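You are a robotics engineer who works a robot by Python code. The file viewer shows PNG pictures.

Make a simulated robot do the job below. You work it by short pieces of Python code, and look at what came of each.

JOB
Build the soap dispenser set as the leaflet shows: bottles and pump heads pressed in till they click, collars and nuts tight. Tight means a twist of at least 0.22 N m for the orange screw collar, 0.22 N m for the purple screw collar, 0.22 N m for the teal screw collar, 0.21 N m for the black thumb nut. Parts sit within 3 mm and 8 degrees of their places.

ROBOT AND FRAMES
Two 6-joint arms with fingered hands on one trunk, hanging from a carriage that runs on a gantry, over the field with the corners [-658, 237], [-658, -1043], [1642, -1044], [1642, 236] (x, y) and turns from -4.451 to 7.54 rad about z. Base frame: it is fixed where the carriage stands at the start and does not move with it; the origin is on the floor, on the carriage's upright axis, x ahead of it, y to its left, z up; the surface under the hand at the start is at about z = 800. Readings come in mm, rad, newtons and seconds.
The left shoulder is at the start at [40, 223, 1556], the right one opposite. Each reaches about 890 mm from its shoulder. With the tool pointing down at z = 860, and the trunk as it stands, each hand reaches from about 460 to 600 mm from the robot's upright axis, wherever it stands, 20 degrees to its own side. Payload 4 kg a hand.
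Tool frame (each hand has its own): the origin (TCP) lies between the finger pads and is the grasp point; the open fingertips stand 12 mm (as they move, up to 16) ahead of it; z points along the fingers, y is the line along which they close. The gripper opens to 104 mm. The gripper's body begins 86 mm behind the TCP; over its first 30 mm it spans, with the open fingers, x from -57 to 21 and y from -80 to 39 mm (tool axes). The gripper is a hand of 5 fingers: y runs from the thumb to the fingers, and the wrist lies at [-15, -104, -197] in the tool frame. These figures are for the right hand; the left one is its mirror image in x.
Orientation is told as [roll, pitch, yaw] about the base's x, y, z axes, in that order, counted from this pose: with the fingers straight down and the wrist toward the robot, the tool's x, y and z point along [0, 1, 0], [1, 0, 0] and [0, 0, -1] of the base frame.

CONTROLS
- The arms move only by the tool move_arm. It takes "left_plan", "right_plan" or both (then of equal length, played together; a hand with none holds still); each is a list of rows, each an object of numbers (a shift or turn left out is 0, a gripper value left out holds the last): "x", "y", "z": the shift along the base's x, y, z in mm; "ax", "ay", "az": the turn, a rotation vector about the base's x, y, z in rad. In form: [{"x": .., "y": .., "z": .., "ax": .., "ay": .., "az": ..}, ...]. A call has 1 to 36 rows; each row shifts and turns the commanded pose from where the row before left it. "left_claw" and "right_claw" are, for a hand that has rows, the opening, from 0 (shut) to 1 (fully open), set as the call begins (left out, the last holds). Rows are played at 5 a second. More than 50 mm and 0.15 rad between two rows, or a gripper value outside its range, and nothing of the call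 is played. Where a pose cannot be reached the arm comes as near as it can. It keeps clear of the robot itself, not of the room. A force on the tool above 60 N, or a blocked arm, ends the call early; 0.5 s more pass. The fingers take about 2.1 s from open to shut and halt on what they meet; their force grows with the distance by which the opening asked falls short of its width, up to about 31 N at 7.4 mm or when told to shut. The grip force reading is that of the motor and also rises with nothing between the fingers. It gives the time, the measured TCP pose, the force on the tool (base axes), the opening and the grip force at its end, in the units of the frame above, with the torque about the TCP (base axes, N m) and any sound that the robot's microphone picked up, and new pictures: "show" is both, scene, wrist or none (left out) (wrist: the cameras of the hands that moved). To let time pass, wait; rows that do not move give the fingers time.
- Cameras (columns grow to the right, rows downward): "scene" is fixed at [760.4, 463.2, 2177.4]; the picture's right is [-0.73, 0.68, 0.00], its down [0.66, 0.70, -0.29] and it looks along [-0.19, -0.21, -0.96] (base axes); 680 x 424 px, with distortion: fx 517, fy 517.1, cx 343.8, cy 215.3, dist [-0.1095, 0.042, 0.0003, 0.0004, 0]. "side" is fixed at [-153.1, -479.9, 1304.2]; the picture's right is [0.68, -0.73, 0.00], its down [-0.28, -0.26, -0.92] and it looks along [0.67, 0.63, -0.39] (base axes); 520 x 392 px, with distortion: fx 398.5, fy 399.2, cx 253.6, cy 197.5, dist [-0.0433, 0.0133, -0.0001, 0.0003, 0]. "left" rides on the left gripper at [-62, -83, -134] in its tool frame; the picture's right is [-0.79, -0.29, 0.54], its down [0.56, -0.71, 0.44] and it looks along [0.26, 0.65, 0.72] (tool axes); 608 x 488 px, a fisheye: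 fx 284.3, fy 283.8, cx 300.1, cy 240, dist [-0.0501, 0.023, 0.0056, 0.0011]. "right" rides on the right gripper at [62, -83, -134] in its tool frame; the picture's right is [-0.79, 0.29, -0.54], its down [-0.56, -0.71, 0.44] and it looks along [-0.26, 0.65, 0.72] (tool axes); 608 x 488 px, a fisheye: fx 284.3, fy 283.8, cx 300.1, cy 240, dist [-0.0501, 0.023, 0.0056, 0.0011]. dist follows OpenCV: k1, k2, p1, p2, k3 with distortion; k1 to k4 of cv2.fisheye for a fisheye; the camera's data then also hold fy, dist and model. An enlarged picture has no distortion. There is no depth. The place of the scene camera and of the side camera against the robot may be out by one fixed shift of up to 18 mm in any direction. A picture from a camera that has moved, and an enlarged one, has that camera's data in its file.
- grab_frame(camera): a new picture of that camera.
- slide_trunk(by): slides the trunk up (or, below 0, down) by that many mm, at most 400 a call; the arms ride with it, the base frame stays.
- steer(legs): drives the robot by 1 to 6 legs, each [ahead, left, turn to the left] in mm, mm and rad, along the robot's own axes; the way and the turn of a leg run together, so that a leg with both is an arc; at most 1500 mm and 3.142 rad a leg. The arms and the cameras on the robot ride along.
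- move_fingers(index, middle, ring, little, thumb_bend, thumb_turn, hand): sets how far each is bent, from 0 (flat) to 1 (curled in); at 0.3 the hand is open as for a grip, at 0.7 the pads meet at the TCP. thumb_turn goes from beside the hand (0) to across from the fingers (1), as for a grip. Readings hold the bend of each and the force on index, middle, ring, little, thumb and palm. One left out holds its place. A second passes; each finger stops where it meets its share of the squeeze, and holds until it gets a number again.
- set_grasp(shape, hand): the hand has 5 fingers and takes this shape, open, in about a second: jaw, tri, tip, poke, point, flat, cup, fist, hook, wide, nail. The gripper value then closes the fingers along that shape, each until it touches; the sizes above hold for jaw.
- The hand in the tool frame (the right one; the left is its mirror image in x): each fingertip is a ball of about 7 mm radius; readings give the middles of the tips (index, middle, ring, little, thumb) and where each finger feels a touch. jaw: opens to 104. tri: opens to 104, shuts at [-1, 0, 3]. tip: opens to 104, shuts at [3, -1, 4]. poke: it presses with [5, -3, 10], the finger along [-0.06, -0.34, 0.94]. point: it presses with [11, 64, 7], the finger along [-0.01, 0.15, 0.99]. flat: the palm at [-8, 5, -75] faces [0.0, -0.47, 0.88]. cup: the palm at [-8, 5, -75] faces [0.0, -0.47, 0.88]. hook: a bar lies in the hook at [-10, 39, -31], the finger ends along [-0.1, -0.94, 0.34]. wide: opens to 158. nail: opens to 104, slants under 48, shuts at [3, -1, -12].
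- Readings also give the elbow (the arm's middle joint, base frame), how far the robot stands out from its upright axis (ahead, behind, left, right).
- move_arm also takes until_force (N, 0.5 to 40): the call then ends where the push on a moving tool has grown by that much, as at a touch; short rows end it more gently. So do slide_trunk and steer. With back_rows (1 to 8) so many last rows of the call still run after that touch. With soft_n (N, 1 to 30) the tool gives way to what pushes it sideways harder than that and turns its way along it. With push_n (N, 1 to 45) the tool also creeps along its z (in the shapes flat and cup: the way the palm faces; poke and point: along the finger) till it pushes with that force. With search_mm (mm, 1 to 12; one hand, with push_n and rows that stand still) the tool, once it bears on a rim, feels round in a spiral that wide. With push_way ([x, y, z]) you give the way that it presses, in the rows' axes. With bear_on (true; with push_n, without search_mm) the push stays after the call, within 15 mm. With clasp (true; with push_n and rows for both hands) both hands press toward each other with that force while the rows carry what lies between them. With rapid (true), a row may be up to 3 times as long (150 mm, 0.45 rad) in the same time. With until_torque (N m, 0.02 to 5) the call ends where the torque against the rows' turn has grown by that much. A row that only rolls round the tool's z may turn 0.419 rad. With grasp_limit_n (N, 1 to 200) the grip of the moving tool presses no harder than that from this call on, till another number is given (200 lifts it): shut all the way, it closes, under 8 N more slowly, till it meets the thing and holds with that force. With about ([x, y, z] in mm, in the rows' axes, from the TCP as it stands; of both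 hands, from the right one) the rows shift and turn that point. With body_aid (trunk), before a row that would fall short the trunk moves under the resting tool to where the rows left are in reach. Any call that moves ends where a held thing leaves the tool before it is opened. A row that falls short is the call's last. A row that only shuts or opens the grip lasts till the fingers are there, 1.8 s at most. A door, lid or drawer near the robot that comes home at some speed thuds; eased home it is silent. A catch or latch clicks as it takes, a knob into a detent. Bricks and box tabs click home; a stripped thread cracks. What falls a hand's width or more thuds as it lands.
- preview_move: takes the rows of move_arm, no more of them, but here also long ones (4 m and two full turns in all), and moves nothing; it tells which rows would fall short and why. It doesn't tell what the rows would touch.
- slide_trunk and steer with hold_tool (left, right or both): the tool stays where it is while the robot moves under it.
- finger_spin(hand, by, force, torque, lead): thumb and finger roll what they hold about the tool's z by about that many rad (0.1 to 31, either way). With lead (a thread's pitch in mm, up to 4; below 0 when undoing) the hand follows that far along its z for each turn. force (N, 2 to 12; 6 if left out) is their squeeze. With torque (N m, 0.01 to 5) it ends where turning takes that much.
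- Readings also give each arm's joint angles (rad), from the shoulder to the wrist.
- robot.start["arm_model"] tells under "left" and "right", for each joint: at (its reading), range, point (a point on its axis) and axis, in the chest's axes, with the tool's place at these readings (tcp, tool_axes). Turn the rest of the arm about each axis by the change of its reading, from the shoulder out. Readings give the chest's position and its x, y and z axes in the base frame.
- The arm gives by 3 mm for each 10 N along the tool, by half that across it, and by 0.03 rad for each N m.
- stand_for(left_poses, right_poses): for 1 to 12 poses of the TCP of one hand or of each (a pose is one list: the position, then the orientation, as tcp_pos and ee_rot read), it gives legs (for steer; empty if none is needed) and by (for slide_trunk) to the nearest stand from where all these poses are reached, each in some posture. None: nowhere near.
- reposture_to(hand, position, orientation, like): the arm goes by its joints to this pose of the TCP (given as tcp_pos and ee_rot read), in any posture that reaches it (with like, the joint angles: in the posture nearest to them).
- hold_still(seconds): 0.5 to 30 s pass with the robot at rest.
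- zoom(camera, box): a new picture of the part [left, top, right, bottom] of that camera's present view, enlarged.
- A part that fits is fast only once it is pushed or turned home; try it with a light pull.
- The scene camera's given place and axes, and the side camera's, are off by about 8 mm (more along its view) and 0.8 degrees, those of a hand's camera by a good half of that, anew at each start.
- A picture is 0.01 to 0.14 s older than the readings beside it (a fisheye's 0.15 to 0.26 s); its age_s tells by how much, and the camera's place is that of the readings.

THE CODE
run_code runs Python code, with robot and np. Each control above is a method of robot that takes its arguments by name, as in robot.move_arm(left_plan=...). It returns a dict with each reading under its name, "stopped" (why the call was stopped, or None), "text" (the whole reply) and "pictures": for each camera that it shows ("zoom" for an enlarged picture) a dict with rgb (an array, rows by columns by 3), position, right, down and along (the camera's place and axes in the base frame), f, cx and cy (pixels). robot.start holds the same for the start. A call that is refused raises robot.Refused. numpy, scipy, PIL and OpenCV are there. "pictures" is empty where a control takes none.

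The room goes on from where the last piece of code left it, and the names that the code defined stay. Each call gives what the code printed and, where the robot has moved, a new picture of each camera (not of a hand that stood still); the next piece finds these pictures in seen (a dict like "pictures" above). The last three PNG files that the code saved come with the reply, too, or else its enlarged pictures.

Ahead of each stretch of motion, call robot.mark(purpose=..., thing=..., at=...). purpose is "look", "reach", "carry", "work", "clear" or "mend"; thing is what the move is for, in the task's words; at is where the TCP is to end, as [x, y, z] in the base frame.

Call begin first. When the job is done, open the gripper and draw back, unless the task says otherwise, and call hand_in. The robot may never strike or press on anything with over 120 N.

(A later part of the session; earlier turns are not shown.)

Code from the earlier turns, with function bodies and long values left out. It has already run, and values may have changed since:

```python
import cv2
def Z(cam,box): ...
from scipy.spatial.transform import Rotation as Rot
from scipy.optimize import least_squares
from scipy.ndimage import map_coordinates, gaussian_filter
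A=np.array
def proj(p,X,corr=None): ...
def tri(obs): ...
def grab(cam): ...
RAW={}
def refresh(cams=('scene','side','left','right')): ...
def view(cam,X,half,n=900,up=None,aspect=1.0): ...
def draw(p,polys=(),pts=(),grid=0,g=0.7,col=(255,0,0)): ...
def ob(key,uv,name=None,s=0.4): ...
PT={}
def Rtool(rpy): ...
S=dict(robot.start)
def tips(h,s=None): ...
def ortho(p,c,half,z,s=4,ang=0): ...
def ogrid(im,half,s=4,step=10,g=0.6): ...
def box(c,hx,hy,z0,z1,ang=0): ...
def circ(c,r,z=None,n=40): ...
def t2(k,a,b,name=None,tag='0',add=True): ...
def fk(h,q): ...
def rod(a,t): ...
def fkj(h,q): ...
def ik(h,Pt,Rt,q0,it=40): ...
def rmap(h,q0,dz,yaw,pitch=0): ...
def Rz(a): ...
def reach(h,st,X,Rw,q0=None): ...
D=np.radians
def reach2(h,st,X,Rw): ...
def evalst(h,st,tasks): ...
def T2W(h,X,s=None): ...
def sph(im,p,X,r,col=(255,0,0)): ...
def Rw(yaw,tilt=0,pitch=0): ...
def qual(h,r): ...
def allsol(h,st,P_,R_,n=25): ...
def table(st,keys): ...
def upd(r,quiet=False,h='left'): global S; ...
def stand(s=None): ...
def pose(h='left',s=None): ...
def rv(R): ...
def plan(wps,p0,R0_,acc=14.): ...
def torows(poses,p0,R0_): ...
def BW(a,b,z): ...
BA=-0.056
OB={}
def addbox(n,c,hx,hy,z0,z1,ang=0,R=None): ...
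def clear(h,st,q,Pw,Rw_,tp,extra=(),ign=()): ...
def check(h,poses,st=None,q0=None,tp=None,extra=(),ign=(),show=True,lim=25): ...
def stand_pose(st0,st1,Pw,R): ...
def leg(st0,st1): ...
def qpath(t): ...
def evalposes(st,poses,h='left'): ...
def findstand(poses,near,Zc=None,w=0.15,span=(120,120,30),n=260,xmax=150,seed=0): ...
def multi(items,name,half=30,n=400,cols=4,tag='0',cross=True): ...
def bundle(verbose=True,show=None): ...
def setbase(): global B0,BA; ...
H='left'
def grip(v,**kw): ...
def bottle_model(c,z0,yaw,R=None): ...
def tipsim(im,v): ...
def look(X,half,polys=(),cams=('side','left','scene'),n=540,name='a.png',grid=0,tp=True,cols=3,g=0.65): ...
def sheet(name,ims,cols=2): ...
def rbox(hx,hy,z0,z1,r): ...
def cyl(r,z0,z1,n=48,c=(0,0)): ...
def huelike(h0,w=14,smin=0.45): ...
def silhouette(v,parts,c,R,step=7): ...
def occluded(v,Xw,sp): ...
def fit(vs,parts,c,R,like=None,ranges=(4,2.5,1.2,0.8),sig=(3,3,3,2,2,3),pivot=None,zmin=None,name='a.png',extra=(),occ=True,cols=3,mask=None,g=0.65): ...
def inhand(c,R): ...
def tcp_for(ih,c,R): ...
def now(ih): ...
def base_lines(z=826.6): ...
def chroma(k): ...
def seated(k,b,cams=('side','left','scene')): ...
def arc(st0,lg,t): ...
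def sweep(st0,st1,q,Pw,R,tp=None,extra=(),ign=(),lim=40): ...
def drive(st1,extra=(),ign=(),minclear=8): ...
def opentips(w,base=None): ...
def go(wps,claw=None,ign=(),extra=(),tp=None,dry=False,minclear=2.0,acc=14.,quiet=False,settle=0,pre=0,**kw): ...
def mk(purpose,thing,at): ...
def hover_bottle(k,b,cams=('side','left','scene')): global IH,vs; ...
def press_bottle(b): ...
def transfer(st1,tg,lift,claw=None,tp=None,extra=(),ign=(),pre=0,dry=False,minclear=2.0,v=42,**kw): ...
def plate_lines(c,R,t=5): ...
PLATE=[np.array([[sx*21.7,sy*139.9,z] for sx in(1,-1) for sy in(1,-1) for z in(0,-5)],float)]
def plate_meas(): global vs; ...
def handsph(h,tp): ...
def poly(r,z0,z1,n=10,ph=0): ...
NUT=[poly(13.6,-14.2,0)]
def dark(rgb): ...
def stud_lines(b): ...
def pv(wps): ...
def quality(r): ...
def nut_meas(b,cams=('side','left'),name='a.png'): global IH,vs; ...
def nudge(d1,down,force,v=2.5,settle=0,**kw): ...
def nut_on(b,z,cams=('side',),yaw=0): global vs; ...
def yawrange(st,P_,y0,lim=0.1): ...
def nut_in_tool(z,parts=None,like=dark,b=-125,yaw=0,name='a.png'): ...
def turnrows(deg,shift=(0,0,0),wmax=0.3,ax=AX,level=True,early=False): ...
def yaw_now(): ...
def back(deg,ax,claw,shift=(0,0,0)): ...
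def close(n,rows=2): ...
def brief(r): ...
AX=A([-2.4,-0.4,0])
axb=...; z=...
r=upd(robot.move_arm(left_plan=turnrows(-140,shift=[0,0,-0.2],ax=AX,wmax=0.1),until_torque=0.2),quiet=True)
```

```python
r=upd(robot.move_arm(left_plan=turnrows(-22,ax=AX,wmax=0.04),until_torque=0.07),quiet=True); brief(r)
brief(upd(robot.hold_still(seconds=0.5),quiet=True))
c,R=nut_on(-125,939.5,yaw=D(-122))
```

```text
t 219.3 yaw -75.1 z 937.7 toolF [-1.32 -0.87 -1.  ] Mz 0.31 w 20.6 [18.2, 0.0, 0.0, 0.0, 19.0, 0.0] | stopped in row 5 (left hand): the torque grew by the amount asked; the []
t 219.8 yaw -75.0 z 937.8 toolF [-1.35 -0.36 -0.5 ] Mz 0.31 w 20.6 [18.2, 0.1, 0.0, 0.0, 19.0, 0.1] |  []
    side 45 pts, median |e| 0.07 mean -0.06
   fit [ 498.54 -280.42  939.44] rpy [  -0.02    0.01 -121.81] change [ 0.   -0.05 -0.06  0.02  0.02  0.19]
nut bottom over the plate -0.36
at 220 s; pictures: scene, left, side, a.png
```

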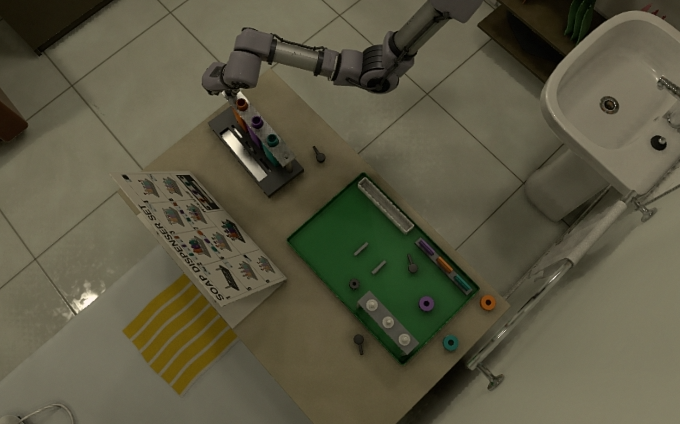

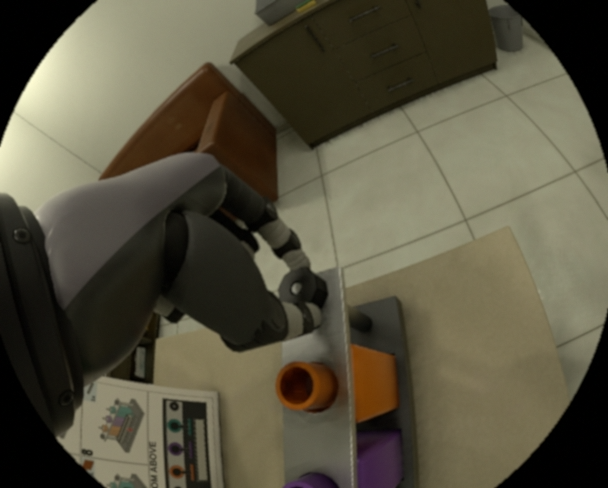

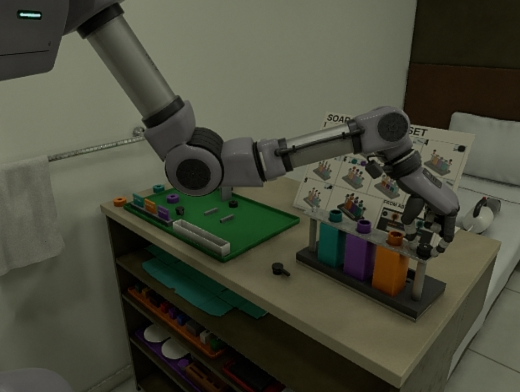

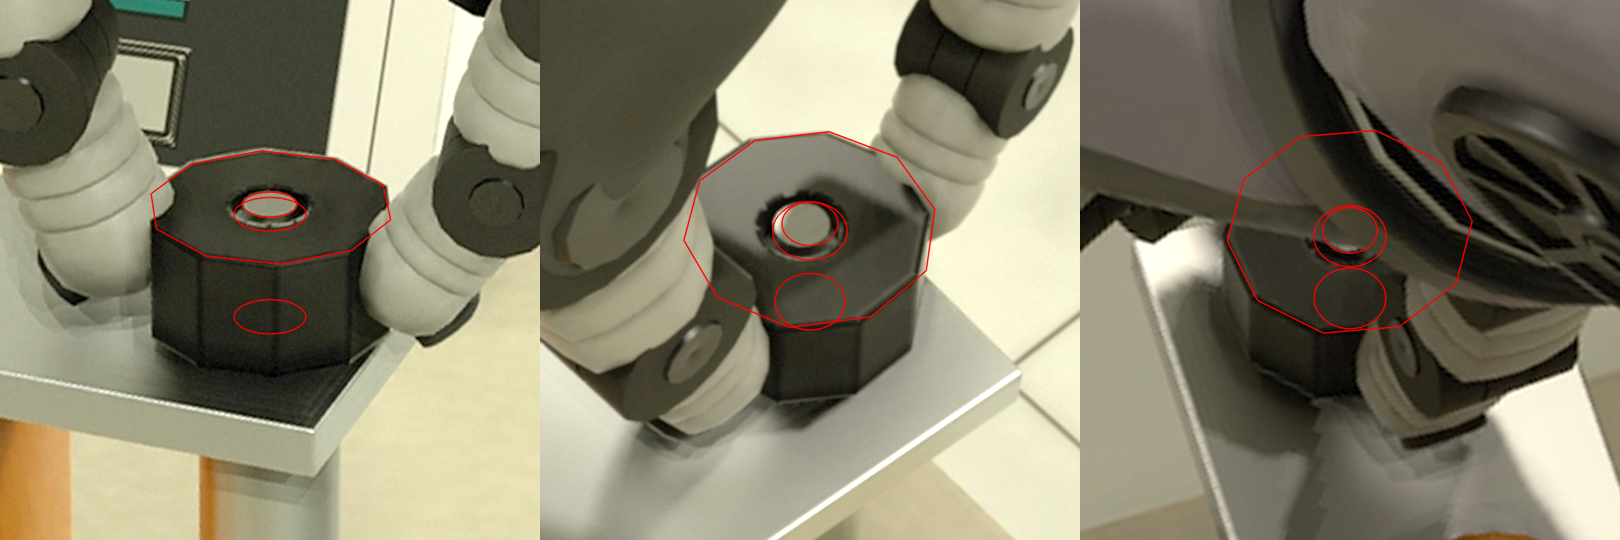

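```python
addbox('nutR',BW(0,-125,0),13,13,925,939.6,BA)
del OB['rack']; addbox('rack',(614.6,450.3),20,85,915,928); addbox('rleg1',(614.6,368.5),20,3.2,805,916); addbox('rleg2',(614.6,532),20,3.2,805,916)
addbox('blk1',(518.6,262),25,3.5,805,816); addbox('blk2',(518.6,331),25,3.5,805,816)
X=PT['nutB']; Rg=Rw(58); PIN=A([-2.6,-0.7,3.5]); tgB=A([X[0],X[1],814.6])-Rg@PIN
pl=[(tgB,Rg),(tgB+[-10,-15,90],Rg),(A([540,150,970.]),Rw(35)),(BW(0,125,960),Rw(20)),(BW(0,125,940),Rw(60)),(BW(0,125,940),Rw(-30)),(BW(0,125,940),Rw(-120))]
SN=findstand(pl,(-130,0,D(-40),1400),w=0.05,n=200)
print(yawrange(SN,BW(0,125,941),-20))
TIP=A([[-8.1,24.1,4.3],[9.5,-4.8,-46.8],[25.6,-7.4,-55.4],[42.1,-9.2,-62.1],[0.2,-26.6,3.0]])
tg=(tgB+[-25,-45,150],Rw(45)); p0,R_=pose()
q=transfer(SN,tg,[(p0+[0,0,40],R_,20,25)],tp=TIP,ign=('nutR','postR','plate'),dry=True)
check(H,plan([(tgB+[-3,-5,50],Rg,30,30),(tgB,Rg,12)],*tg),st=SN,q0=q,tp=TIP,ign=('nutB',))
```

```text
stand [-145.   60.  -39. 1400.] [0.32 0.55 0.41 0.32 0.32 0.55 0.32]
[-140, 94]
   arm first to [648.1   66.22 969.1 ] [ 0.  0. 34.]
left 20 rows; unreachable [] margins [1.18 0.56 0.75 2.45 0.47 1.54] min|q6| 1.29 max dq 0.13 near: {'orange': (19.8, 'hand27', 0), 'orangeN': (9.8, 'hand27', 0), 'purpleN': (21.6, 'hand27', 6)}
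sweep [-84.78  13.31   0.19] near: {}
left 10 rows; unreachable [] margins [1.21 0.92 0.69 2.68 0.49 1.39] min|q6| 1.07 max dq 0.14 near: {'rack': (11.0, 'hand8', 8), 'rleg1': (6.0, 'hand17', 9), 'table': (5.6, 'hand11', 9), 'gtray': (1.6, 'hand11', 9)}
at 220 s; pictures: none, as the robot has not moved
```

```python
mk('clear','black thumb nut',p0)
grip(0.36)
mk('reach','second black thumb nut',tgB)
transfer(SN,tg,[(p0+[0,0,40],R_,20,25)],tp=TIP,ign=('nutR','postR','plate'))
go([(tgB+[-3,-5,50],Rg,30,30),(tgB+[0,0,0.5],Rg,12)],ign=('nutB',),minclear=0.5,settle=1)
refresh()
vs=look(X-[0,0,0],45,[circ(X,13.2),circ(X,4.2)],cams=('side','left','scene'),n=540)
```

```text
t 221.5 stop: None | tcp [501.0, -279.8, 937.8] rot [  0.1   0.2 -75.6] F [0.3, 0.0, -0.6] M [-0.01, 0.0, -0.01] w 38.7 gf 0.1 [0.0, 0.0, 0.0, 0.1, 0.0, 0.1]
   >> left joints allow a turn about the tool's z of: [1.222, -2.618]
   tips [[-7.1, 24.7, 3.2], [9.5, -4.5, -48.3], [25.7, -7.1, -55.8], [42.5, -8.5, -62.1], [-0.1, -27.1, 2.7]]
   arm first to [648.1   66.12 969.1 ] [ 0.  0. 34.]
left 20 rows; unreachable [] margins [1.18 0.56 0.75 2.44 0.47 1.54] min|q6| 1.29 max dq 0.13 near: {'orange': (19.8, 'hand27', 0), 'orangeN': (9.9, 'hand27', 0), 'purpleN': (21.6, 'hand27', 6)}
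sweep [-84.85  13.38   0.19] near: {}
left 20 rows; unreachable [] margins [1.18 0.56 0.75 2.44 0.47 1.54] min|q6| 1.29 max dq 0.13 near: {'orange': (19.8, 'hand27', 0), 'orangeN': (9.9, 'hand27', 0), 'purpleN': (21.6, 'hand27', 6)}
t 226.0 stop: None | tcp [648.8, 65.6, 968.8] rot [-0.1  0.2 34. ] F [-0.4, 0.4, 0.5] M [-0.02, -0.01, -0.02] w 38.7 gf 0.0 [0.1, 0.1, 0.0, 0.0, 0.0, 0.0]
   >> left joints allow a turn about the tool's z of: [1.396, -1.571]
   off target [ 0.7  -0.52 -0.3 ] [-0.22  0.13 -0.08]
sweep [-84.85  13.38   0.19] near: {}
t 227.6 stop: None | tcp [570.7, 276.3, 968.2] rot [-0.1  0.2 44.9] F [0.9, 0.3, -0.3] M [0.05, 0.03, 0.01] w 38.7 gf 0.0 [0.0, 0.0, 0.1, 0.0, 0.1, 0.0]
   stand [-145.    59.   -39.4 1400.5]
left 10 rows; unreachable [] margins [1.21 0.92 0.69 2.68 0.49 1.39] min|q6| 1.07 max dq 0.14 near: {'rack': (11.0, 'hand8', 8), 'rleg1': (6.0, 'hand17', 9), 'gtray': (2.7, 'hand27', 9), 'table': (6.7, 'hand27', 9)}
t 230.6 stop: None | tcp [592.9, 321.4, 819.3] rot [-0.3  0.  58.1] F [-0.5, 0.7, 0.8] M [0.04, 0.02, 0.03] w 38.7 gf 0.1 [0.0, 0.0, 0.0, 0.0, 0.0, 0.1]
   >> left joints allow a turn about the tool's z of: [1.745, -0.349]
   off target [-1.78  1.39  0.7 ] [-0.18 -0.29  0.1 ]
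at 231 s; pictures: scene, right, left, side, a.png
```

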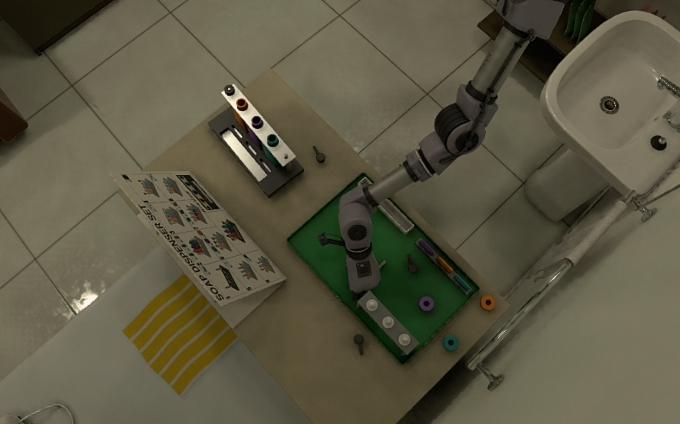

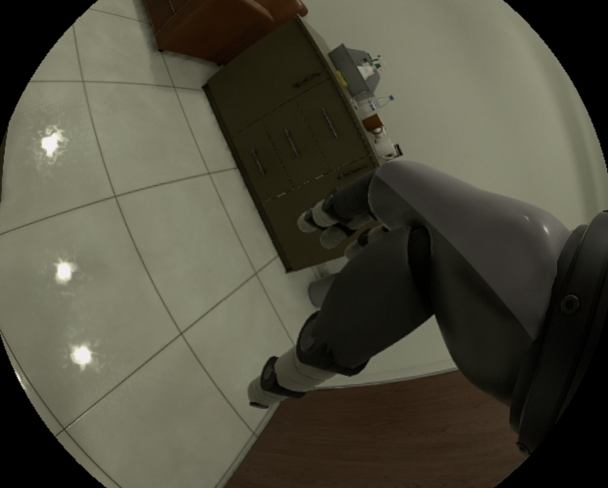

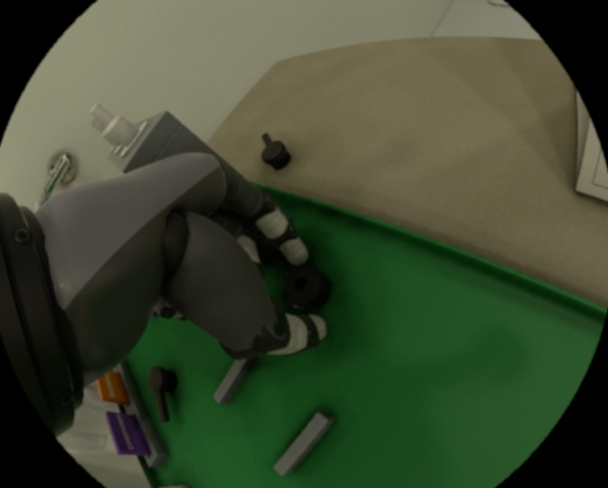

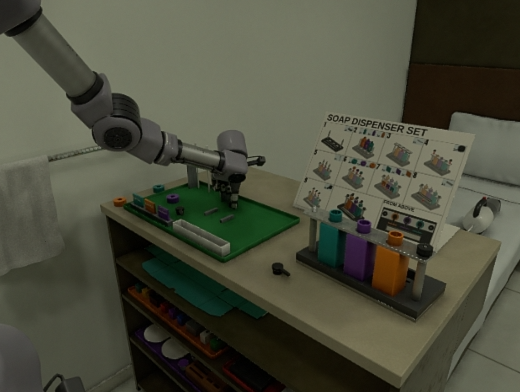

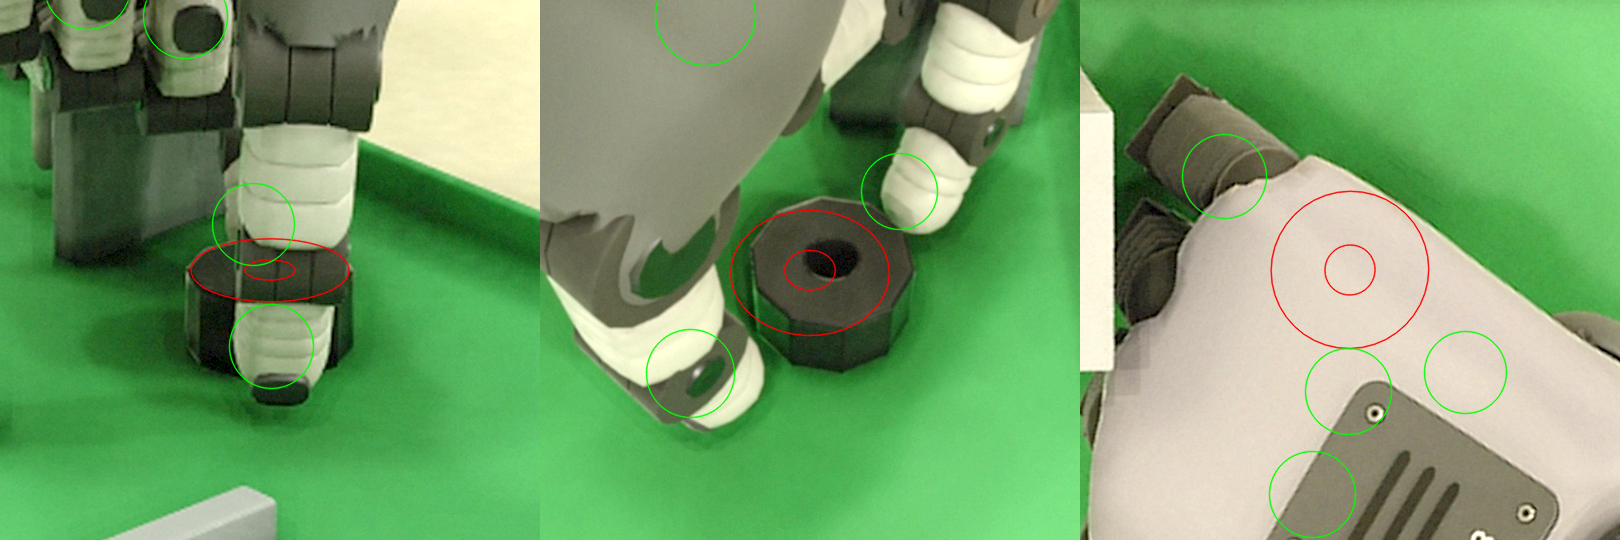

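```python
s0=robot.start; p_,R_0=pose('left',s0); pl_=s0['pictures']['left']
MOUNT=(R_0.T@(A(pl_['position'])-p_),R_0.T@A([pl_['right'],pl_['down'],pl_['along']]).T); print(MOUNT)
def tie(p,pose_=None):
    p_,Rt=pose_ or pose('left'); Rc=Rt@MOUNT[1]
    p['position']=p_+Rt@MOUNT[0]; p['right'],p['down'],p['along']=Rc.T
    return p
def refresh(cams=('scene','side','left')):
    for c in cams:
        RAW[c]=grab(c)
        if c=='left': tie(RAW[c])
_view=view
def view(cam,X,half,n=900,up=None,aspect=1.0):
    v=_view(cam,X,half,n,up,aspect)
    if cam=='left':
        for k in ('position','right','down','along'): v[k]=RAW['left'][k]
    return v
brief(close(10,rows=5)); print(S['left_fingertips'])
refresh()
vs=[view('left',X-[0,0,5],30,600)]
c,R=fit(vs,NUT,X,Rz(D(-80.4)),dark,sig=(3,3,0.1,0.5,0.5,10),ranges=(4,2.5,1.5,0.8),pivot=[0,0,-5])
IH=inhand(c,R); print(IH[0])
```

```text
(array([ -61.43,  -83.37, -133.02]), array([[-0.79,  0.56,  0.26],
       [-0.29, -0.71,  0.65],
       [ 0.54,  0.43,  0.72]]))
t 232.5 yaw 58.1 z 819.6 toolF [ 0.49 -0.54 -0.3 ] Mz -0.01 w 23.1 [8.2, 0.0, 0.0, 0.1, 8.3, 0.0] |  []
[[-7.1, 17.2, 4.1], [10.2, -2.9, -55.8], [27.1, -7.4, -62.3], [42.1, -8.3, -67.9], [1.2, -19.4, 3.0]]
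    left 39 pts, median |e| 0.03 mean -0.01
   fit [595.86 318.49 818.87] rpy [ -0.02  -0.01 -89.97] change [-0.65  0.45  0.   -0.01  0.02 -9.57]
[-3.83 -0.93  0.75]
at 233 s; pictures: scene, left, side, a.png
```

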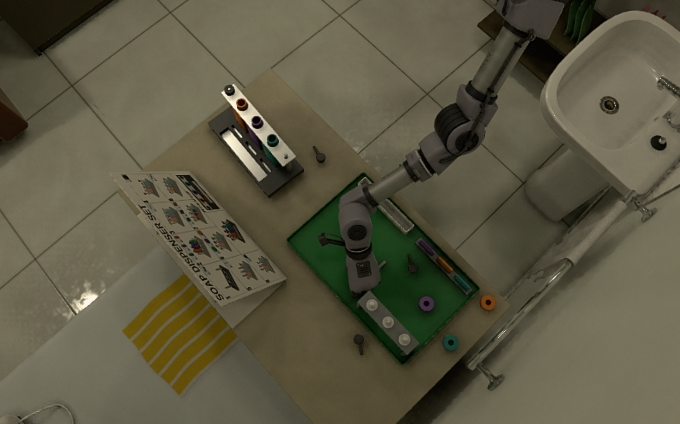

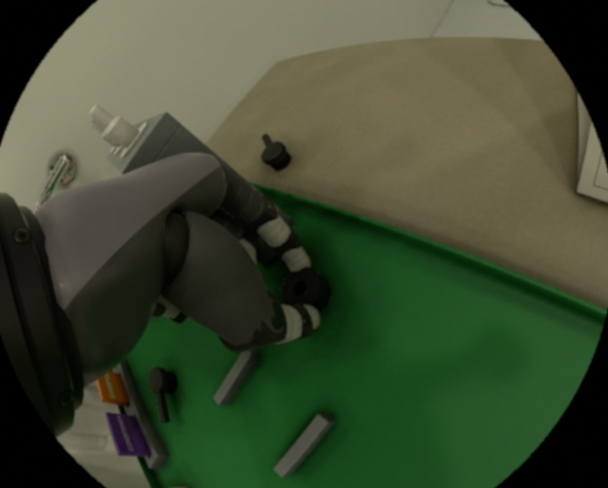

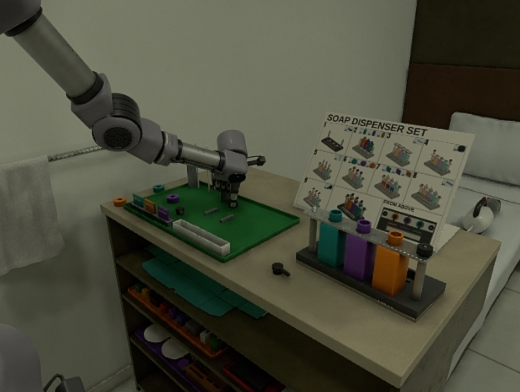

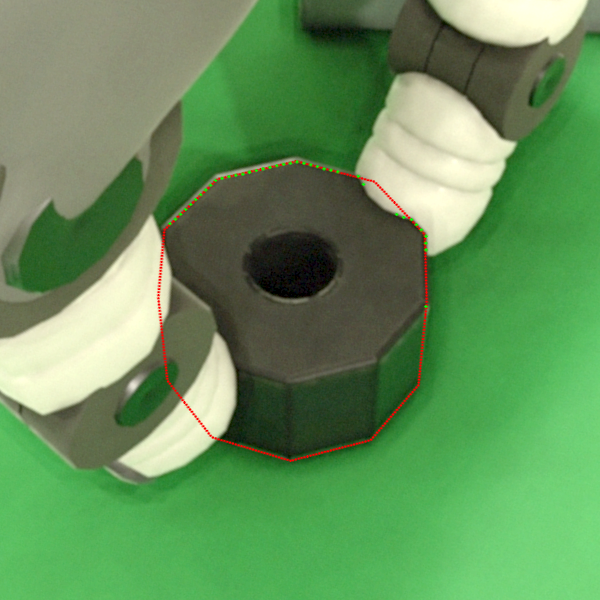

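```python
vs=[view(cm,BW(0,b,924),45,500) for cm in('side','scene') for b in(110,-110)]
PLc,PLR=fit(vs,PLATE,BW(-0.5,0.8,925.5),Rz(BA-D(0.3)),None,sig=(1,1,2,1,1,1),ranges=(1.5,1.0,0.7),cols=2,extra=base_lines(),name='b.png',occ=False)
print(Rz(-BA)@(PLc-BW(0,0,0)),np.degrees(Rot.from_matrix(Rz(-BA)@PLR).as_euler('xyz')))
del OB['nutB']
HN=[((-3.5+6.5*np.cos(t),-1+6.5*np.sin(t),7.8),7.1) for t in np.arange(6)*np.pi/3]
Rt=Rw(78); Pn=BW(0,125,939.7+14.2+4.5); pt=Pn-Rt@IH[0]; p0,R_=pose()
mk('carry','second black thumb nut',pt-[0,0,14])
go([(p0+[-6,-10,70],R_,25,40),(A([545,150,975.]),Rw(62),42,60),(pt+[0,0,20],Rt,35,16),(pt,Rt,9)],extra=HN,ign=('table','gtray'),settle=3,minclear=0)
c,R=nut_meas(125,cams=('side','left','scene'))
```

```text
side 135 pts, median |e| 0.01 mean -0.01
    side 105 pts, median |e| 0.01 mean 0.00
    scene 143 pts, median |e| 0.11 mean 0.10
    scene 108 pts, median |e| 0.05 mean 0.05
   fit [ 505.88 -154.43  925.28] rpy [ 0.05 -1.16 -3.51] change [ 0.71  0.31 -0.22 -0.02 -1.16  0.04]
[  0.19   1.15 925.28] [ 0.05 -1.16 -0.26]
left 17 rows; unreachable [] margins [1.34 0.35 0.8  2.24 0.11 1.  ] min|q6| 1.13 max dq 0.14 near: {'rack': (11.2, 'hand8', 0), 'rleg1': (5.9, 'hand17', 0), 'postL': (4.3, 'held', 16), 'tealN': (21.4, 'hand27', 16), 'plate': (18.6, 'held', 16)}
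t 236.6 stop: None | tcp [511.7, -30.9, 959.8] rot [ 0.3  0.  78.1] F [0.7, -0.3, -0.3] M [0.03, 0.01, -0.01] w 24.0 gf 9.5 [8.6, 0.0, 0.0, 0.0, 8.5, 0.0]
   >> left joints allow a turn about the tool's z of: [3.84, -0.524]
   off target [ 2.55 -1.83  0.65] [0.07 0.34 0.09]
    side 59 pts, median |e| 0.13 mean 0.01
    left 80 pts, median |e| 0.13 mean -0.07
    scene 13 pts, median |e| 0.35 mean -0.29
   fit [515.75 -31.75 957.79] rpy [ -1.17   0.52 -70.15] change [ 0.45  0.84 -1.23 -0.04  0.59 -0.16]
nut bottom off the stud top [ 2.73 -0.96  3.89] in hand [-4.15  0.01  1.99]
at 237 s; pictures: scene, left, side, b.png, a.png
```

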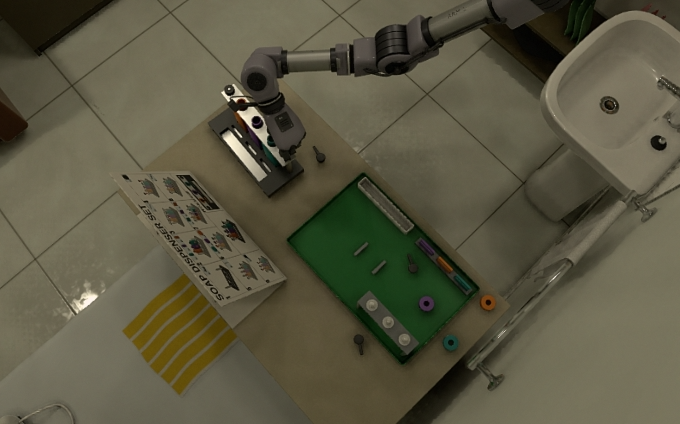

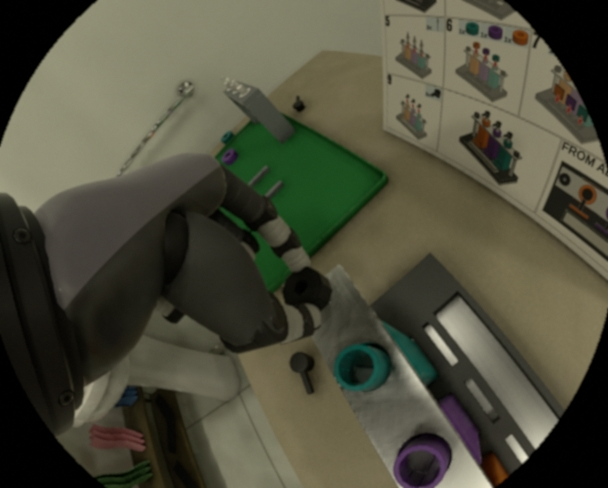

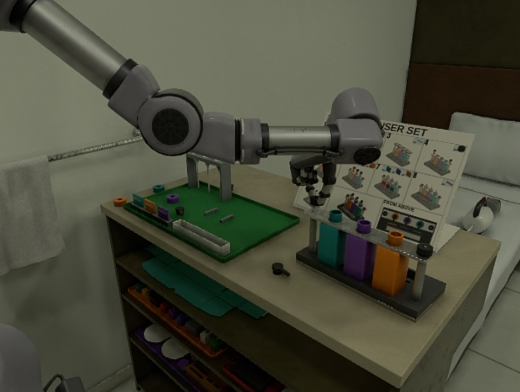

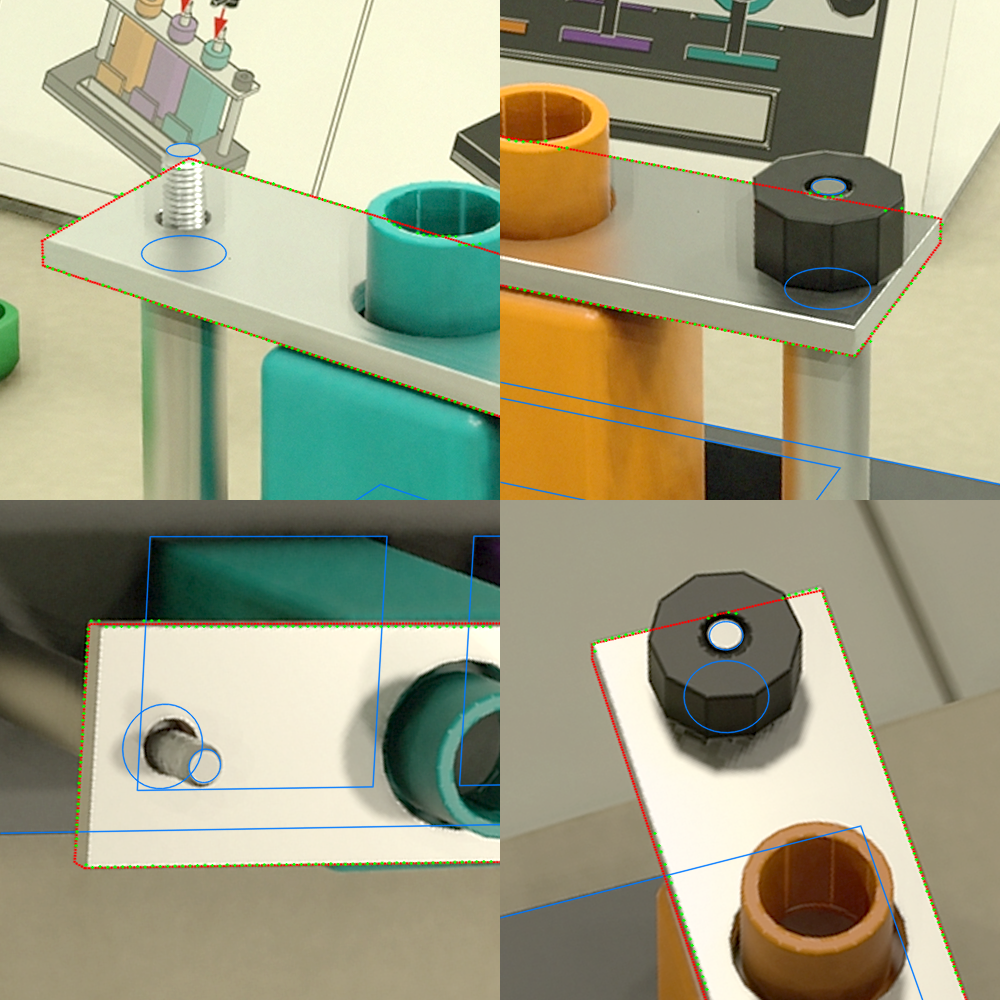

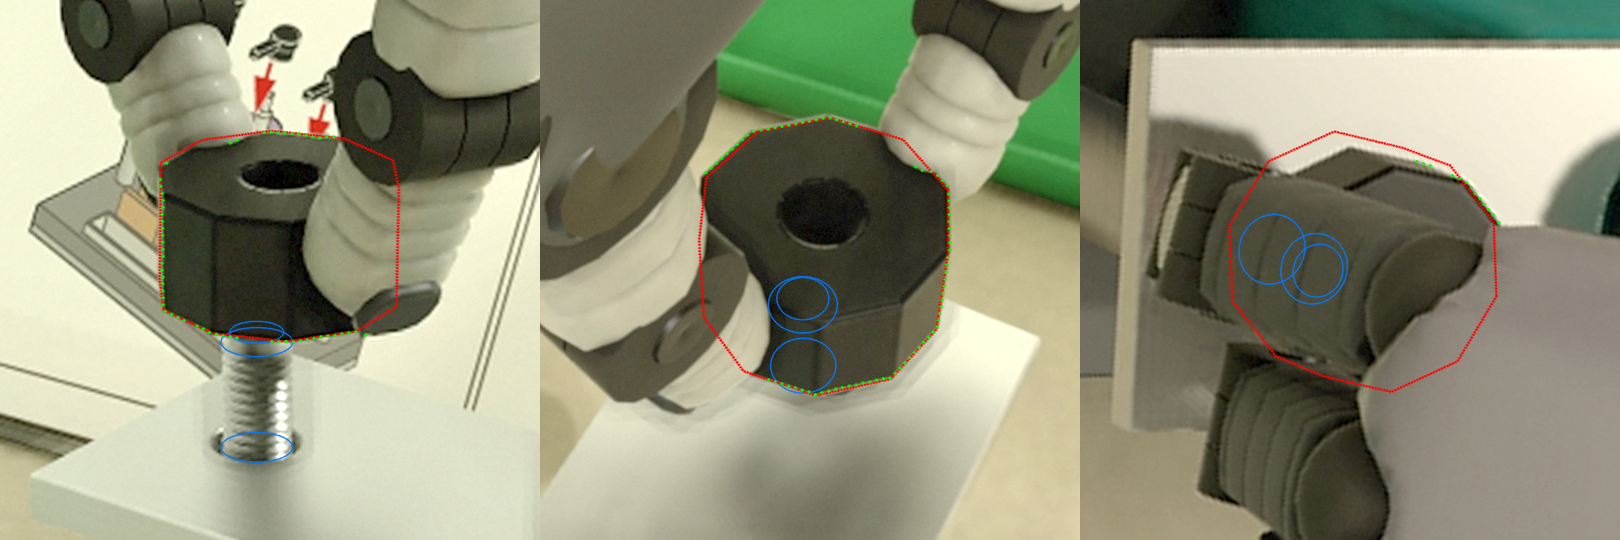

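```python
def edgefit_dpose(v,curves,ranges=(4,2.5,1.2,0.8),sig=(1.5,1.5,1.5,.2,.2,.2),name=None,vis=None):
    """shift of a hand picture's camera so that known curves (polylines in the base frame) lie on its edges"""
    L=cv2.GaussianBlur((v['rgb'].astype(np.float32)/np.percentile(v['rgb'],99))**0.6,(0,0),1.2); Hh,Ww=L.shape[:2]
    Xs=[];Ts=[]
    for cu in curves:
        cu=A(cu,float)
        for a,b in zip(cu[:-1],cu[1:]):
            n=max(1,int(np.linalg.norm(b-a)/2.0))
            for t in (np.arange(n)+0.5)/n: Xs.append(a+t*(b-a)); Ts.append((b-a)/np.linalg.norm(b-a))
    Xs=A(Xs);Ts=A(Ts); sp=[(T2W(H,X_),r+2) for X_,r in handsph(H,S[H+'_fingertips'])[2:]]+list(vis or [])
    k=~occluded(v,Xs,sp); Xs,Ts=Xs[k],Ts[k]; x=np.zeros(6); w=dict(v)
    def setx(x): w['dpose']=np.r_[x[:3],D(x[3:])]
    for rg in ranges:
        setx(x); uv=proj(w,Xs); tg=proj(w,Xs+Ts*0.2)-uv; tg/=np.linalg.norm(tg,axis=1)[:,None]; nr=np.c_[tg[:,1],-tg[:,0]]
        k=(uv[:,0]>10)&(uv[:,1]>10)&(uv[:,0]<Ww-10)&(uv[:,1]<Hh-10); n=int(rg/v['mmpp'])+3; s=np.arange(-n,n+0.01,0.5)
        pts=uv[k][:,None]+nr[k][:,None]*s[None,:,None]
        pr=np.stack([map_coordinates(L[...,ch],[pts[...,1],pts[...,0]],order=1,mode='nearest') for ch in range(3)],-1)
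        sc=np.linalg.norm(pr[:,:-6]-pr[:,6:],axis=2); s2=s[3:-3]; j=np.argmax(sc*(1-0.4*(s2/n)**2),axis=1); ok=(sc[np.arange(len(j)),j]>0.05)&(j>0)&(j<len(s2)-1)
        Xk=Xs[k][ok]; nk=nr[k][ok]; u=(uv[k]+nr[k]*s2[j][:,None])[ok]
        def f(x): setx(x); return np.r_[np.sum((proj(w,Xk)-u)*nk,1)*v['mmpp']/0.25,x/A(sig)*2]
        x=least_squares(f,x,loss='cauchy',f_scale=max(1,rg/1.2)).x
    setx(x); e=np.sum((proj(w,Xk)-u)*nk,1)*v['mmpp']; print('   camera shift',x,len(e),'pts, median |e| %.2f'%np.median(np.abs(e)))
    if name:
        im=draw(w,curves,col=(255,0,0))
        for p_ in u: cv2.circle(im,(int(p_[0]*16),int(p_[1]*16)),16,(0,255,0),-1,cv2.LINE_AA,4)
        sheet(name,[im])
    return w['dpose']
NECK={b:BW(0,b,943.1) for b in(-68,0,68)}
def plate_top(): return [A(box([0,0],21.7,139.9,0,0)[0],float)@PLR.T+PLc]
v=view('left',BW(0,85,930),75,900)
dp=edgefit_dpose(v,plate_top()+[circ(NECK[b],r_) for b in(0,68) for r_ in(10.2,13.2)],name='b.png',vis=[(c-[0,0,7],17)])
vs=[view(cm,(c+BW(0,125,935))/2,30,540) for cm in('side','left','scene')]; vs[1]['dpose']=dp
c,R=fit(vs,NUT,c,R,dark,sig=(2,2,2,2,2,6),ranges=(3,1.5,0.8),pivot=[0,0,-5],extra=stud_lines(125))
print('nut bottom off the stud top',c+R@[0,0,-14.2]-BW(0,125,939.7))
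```

```text
camera shift [ 0.19 -0.84 -1.75  0.04  0.78  0.27] 141 pts, median |e| 0.09
    side 59 pts, median |e| 0.16 mean -0.12
    left 76 pts, median |e| 0.06 mean 0.03
    scene 33 pts, median |e| 0.04 mean 0.01
   fit [513.96 -33.38 958.54] rpy [ -1.66  -1.12 -68.47] change [-1.78 -1.78  0.75 -1.7  -0.12  1.67]
nut bottom off the stud top [ 0.98 -3.02  4.65]
at 237 s; pictures: b.png, a.png
```

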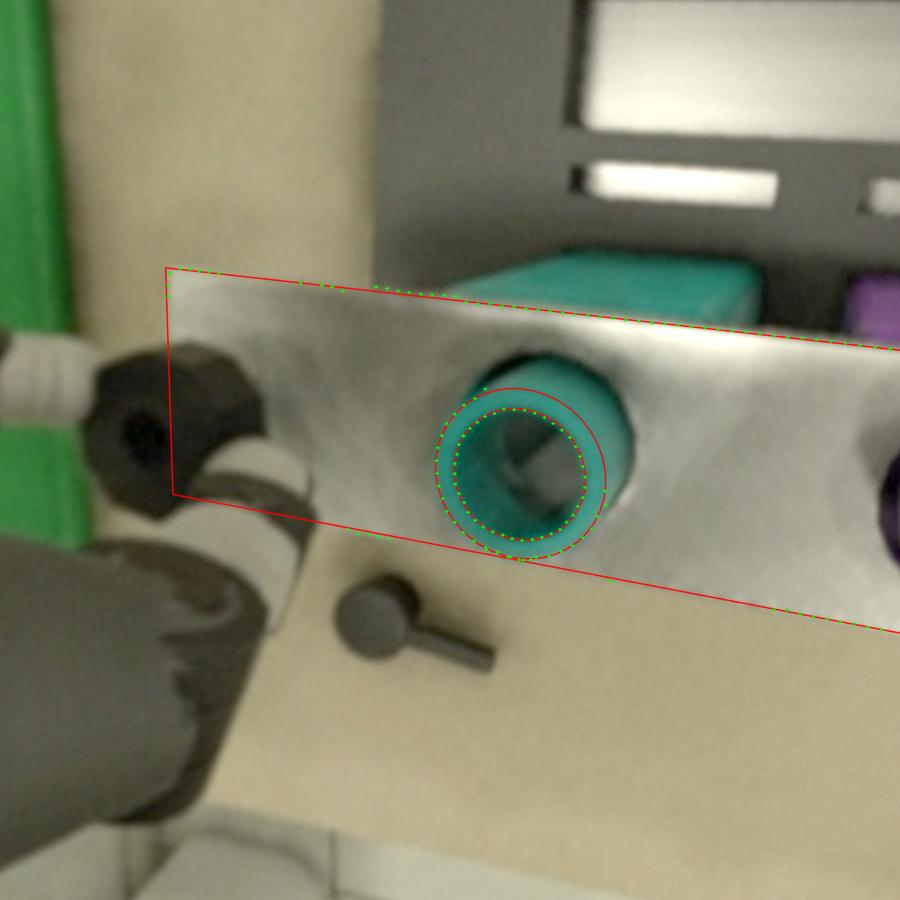

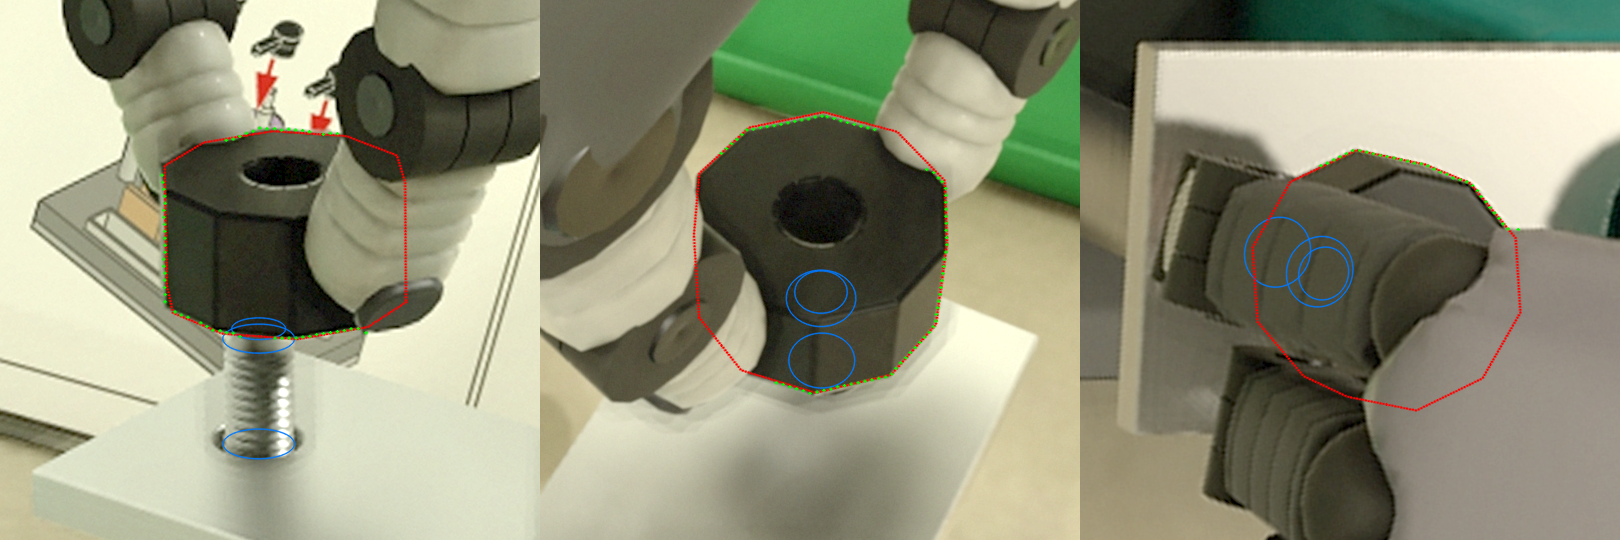

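```python
IH=inhand(c,R)
r=nudge([-0.95,2.9,-2],14,2.5)
refresh(); vs=[view(cm,BW(0,125,938),30,540) for cm in('side','scene')]
c,R=fit(vs,NUT,BW(0,125,945),R,dark,sig=(2,2,3,2,2,6),ranges=(4,2,0.8),pivot=[0,0,-5],extra=stud_lines(125))
print('nut bottom off the stud top',c+R@[0,0,-14.2]-BW(0,125,939.7))
```

```text
left 8 rows; unreachable [] margins [1.87 0.36 0.74 2.25 0.16 0.97] min|q6| 1.81 max dq 0.01 near: {'postL': (0.2, 'hand27', 7), 'tealN': (18.6, 'hand28', 7), 'plate': (7.2, 'hand11', 7), 'teal': (19.8, 'hand27', 7)}
t 238.2 stop: stopped in row 6 (left hand): the force on the tool changed by as much as was asked; the commanded pose now lies on the row's line, as far along as the tool got | tcp [510.6, -27.5, 953.8] rot [ 0.3  0.  78.1] F [-0.1, -1.7, 0.6] M [-0.02, -0.01, -0.02] w 24.4 gf 10.2 [8.8, 0.0, 0.1, 0.1, 9.0, 0.1]
   >> left joints allow a turn about the tool's z of: [3.84, -0.524] / stopped in row 6 (left hand): the force on the tool changed by as much as was asked; the commanded pose now lies on the row's line, as far along as the tool got
   off target [-0.15  0.5  10.  ] [0. 0. 0.]
    side 15 pts, median |e| 0.50 mean -0.05
    scene 31 pts, median |e| 0.05 mean -0.01
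   fit [512.14 -31.19 947.56] rpy [ -1.93  -0.97 -68.86] change [-0.59 -0.41  2.56  0.04  0.31 -0.4 ]
nut bottom off the stud top [-0.92 -0.81 -6.33]
at 238 s; pictures: scene, left, side, a.png
```

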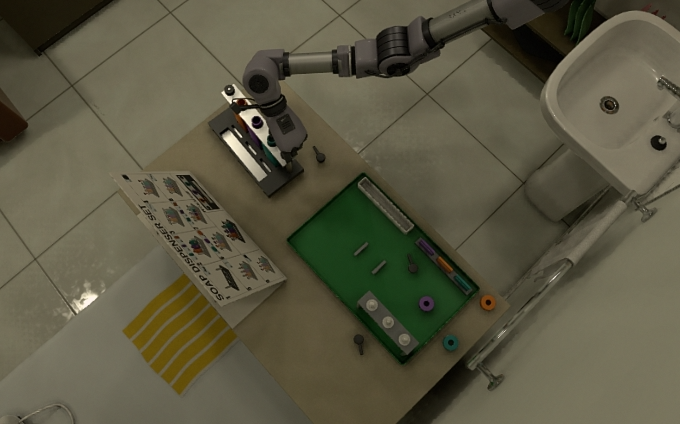

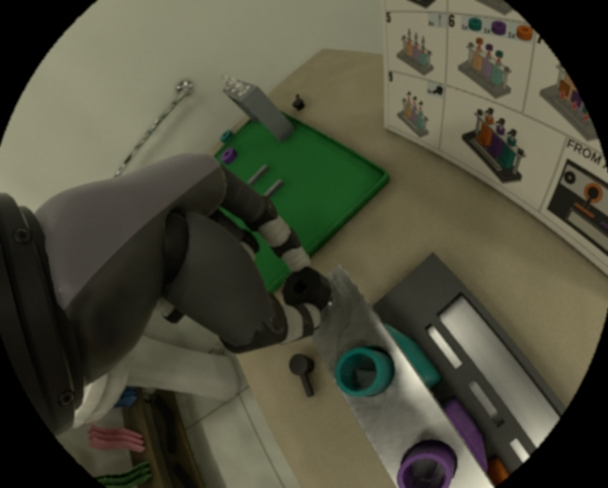

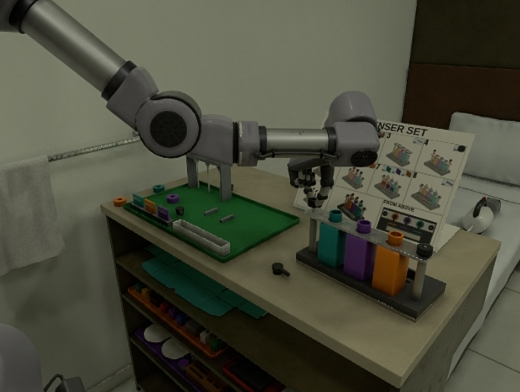

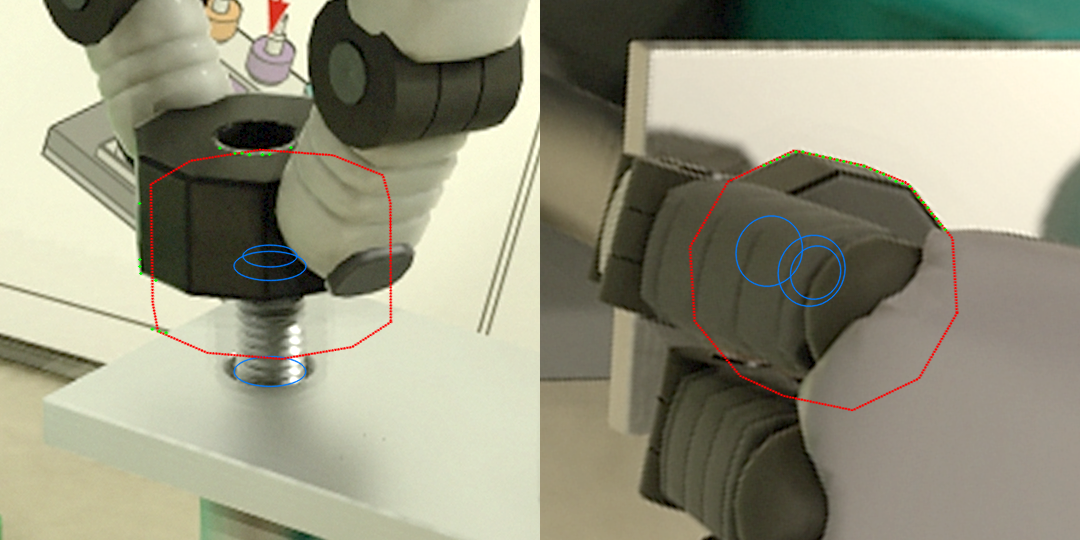

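```python
v=view('left',BW(0,85,930),75,900)
dp=edgefit_dpose(v,plate_top()+[circ(NECK[b],r_) for b in(0,68) for r_ in(10.2,13.2)],vis=[(BW(0,125,947),17)])
vs=[view(cm,BW(0,125,942),30,540) for cm in('side','left','scene')]; vs[1]['dpose']=dp
c,R=fit(vs,NUT,BW(0,126,953.5),R,dark,sig=(2,2,2,2,2,6),ranges=(3,1.5,0.8),pivot=[0,0,-5],extra=stud_lines(125))
print('nut bottom off the stud top',c+R@[0,0,-14.2]-BW(0,125,939.7))
```

```text
camera shift [-1.64  0.11 -0.86  0.02  0.16  0.03] 143 pts, median |e| 0.08
    side 58 pts, median |e| 0.17 mean -0.12
    left 77 pts, median |e| 0.13 mean 0.10
    scene 32 pts, median |e| 0.06 mean -0.06
   fit [512.83 -29.08 953.46] rpy [ -1.08  -1.59 -68.34] change [ 0.16  0.67 -0.04 -0.27 -1.01  0.55]
nut bottom off the stud top [ 0.03  1.22 -0.43]
at 238 s; pictures: a.png
```

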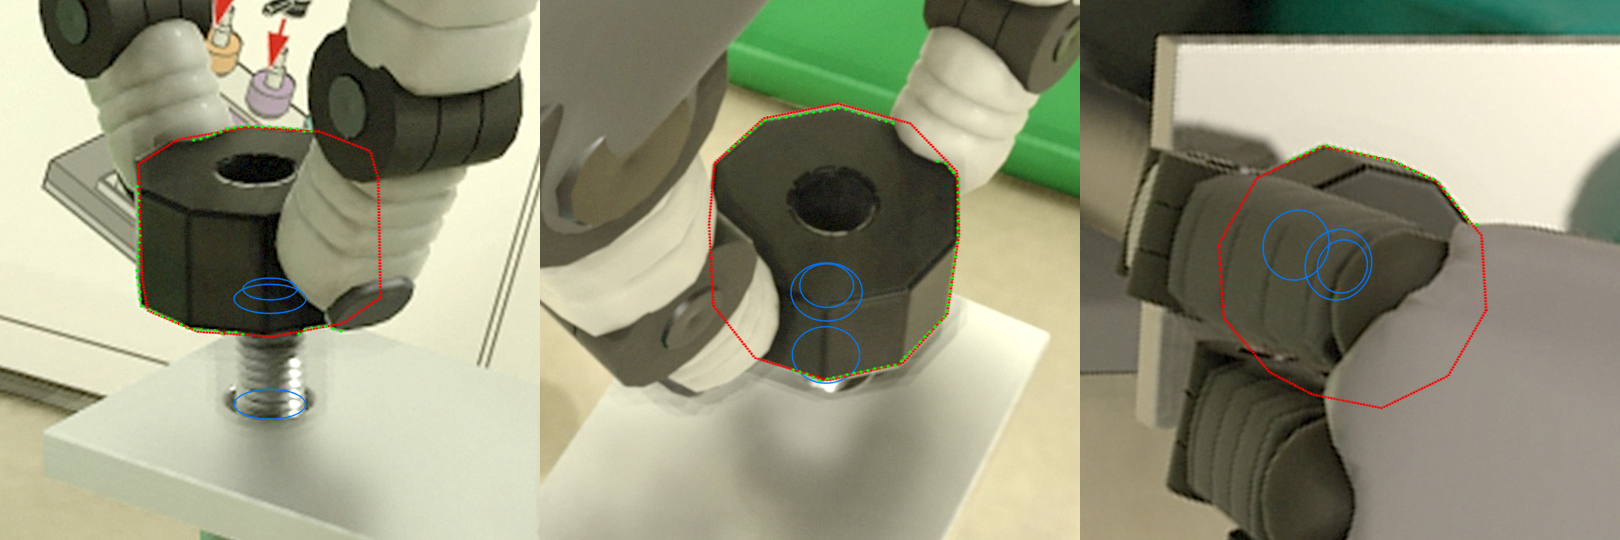

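```python
r=nudge([0,-1.1,-0.3],10,3.0)
refresh(); vs=[view(cm,BW(0,125,938),30,540) for cm in('side','scene')]
c,R=fit(vs,NUT,BW(0,125,S['left_tcp_pos'][2]-0.7),R,dark,sig=(1,1,3,2,2,6),ranges=(3,2,0.8),pivot=[0,0,-5],extra=stud_lines(125))
print('nut bottom off the stud top',c+R@[0,0,-14.2]-BW(0,125,939.7))
```

```text
left 5 rows; unreachable [] margins [1.87 0.36 0.74 2.26 0.17 0.97] min|q6| 1.81 max dq 0.01 near: {'postL': (0.8, 'hand27', 4), 'tealN': (18.0, 'hand28', 4), 'plate': (6.8, 'hand11', 4), 'teal': (19.2, 'hand27', 4)}
t 240.0 stop: stopped in row 5 (left hand): the force on the tool changed by as much as was asked; the commanded pose now lies on the row's line, as far along as the tool got | tcp [510.0, -28.2, 944.3] rot [ 0.3  0.  78.1] F [-0.4, -0.1, 0.6] M [-0.03, 0.02, 0.01] w 22.5 gf 9.8 [9.0, 0.0, 0.0, 0.0, 8.9, 0.1]
   >> left joints allow a turn about the tool's z of: [3.84, -0.349] / stopped in row 5 (left hand): the force on the tool changed by as much as was asked; the commanded pose now lies on the row's line, as far along as the tool got
   off target [-0.6  0.4  0.8] [0. 0. 0.]
    side 62 pts, median |e| 0.07 mean -0.01
    scene 28 pts, median |e| 0.10 mean -0.06
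   fit [513.02 -30.64 944.35] rpy [ -0.21   1.01 -65.45] change [0.3  0.37 0.75 2.73 0.22 2.89]
nut bottom off the stud top [ 0.17  0.33 -9.55]
at 240 s; pictures: scene, left, side, a.png
```

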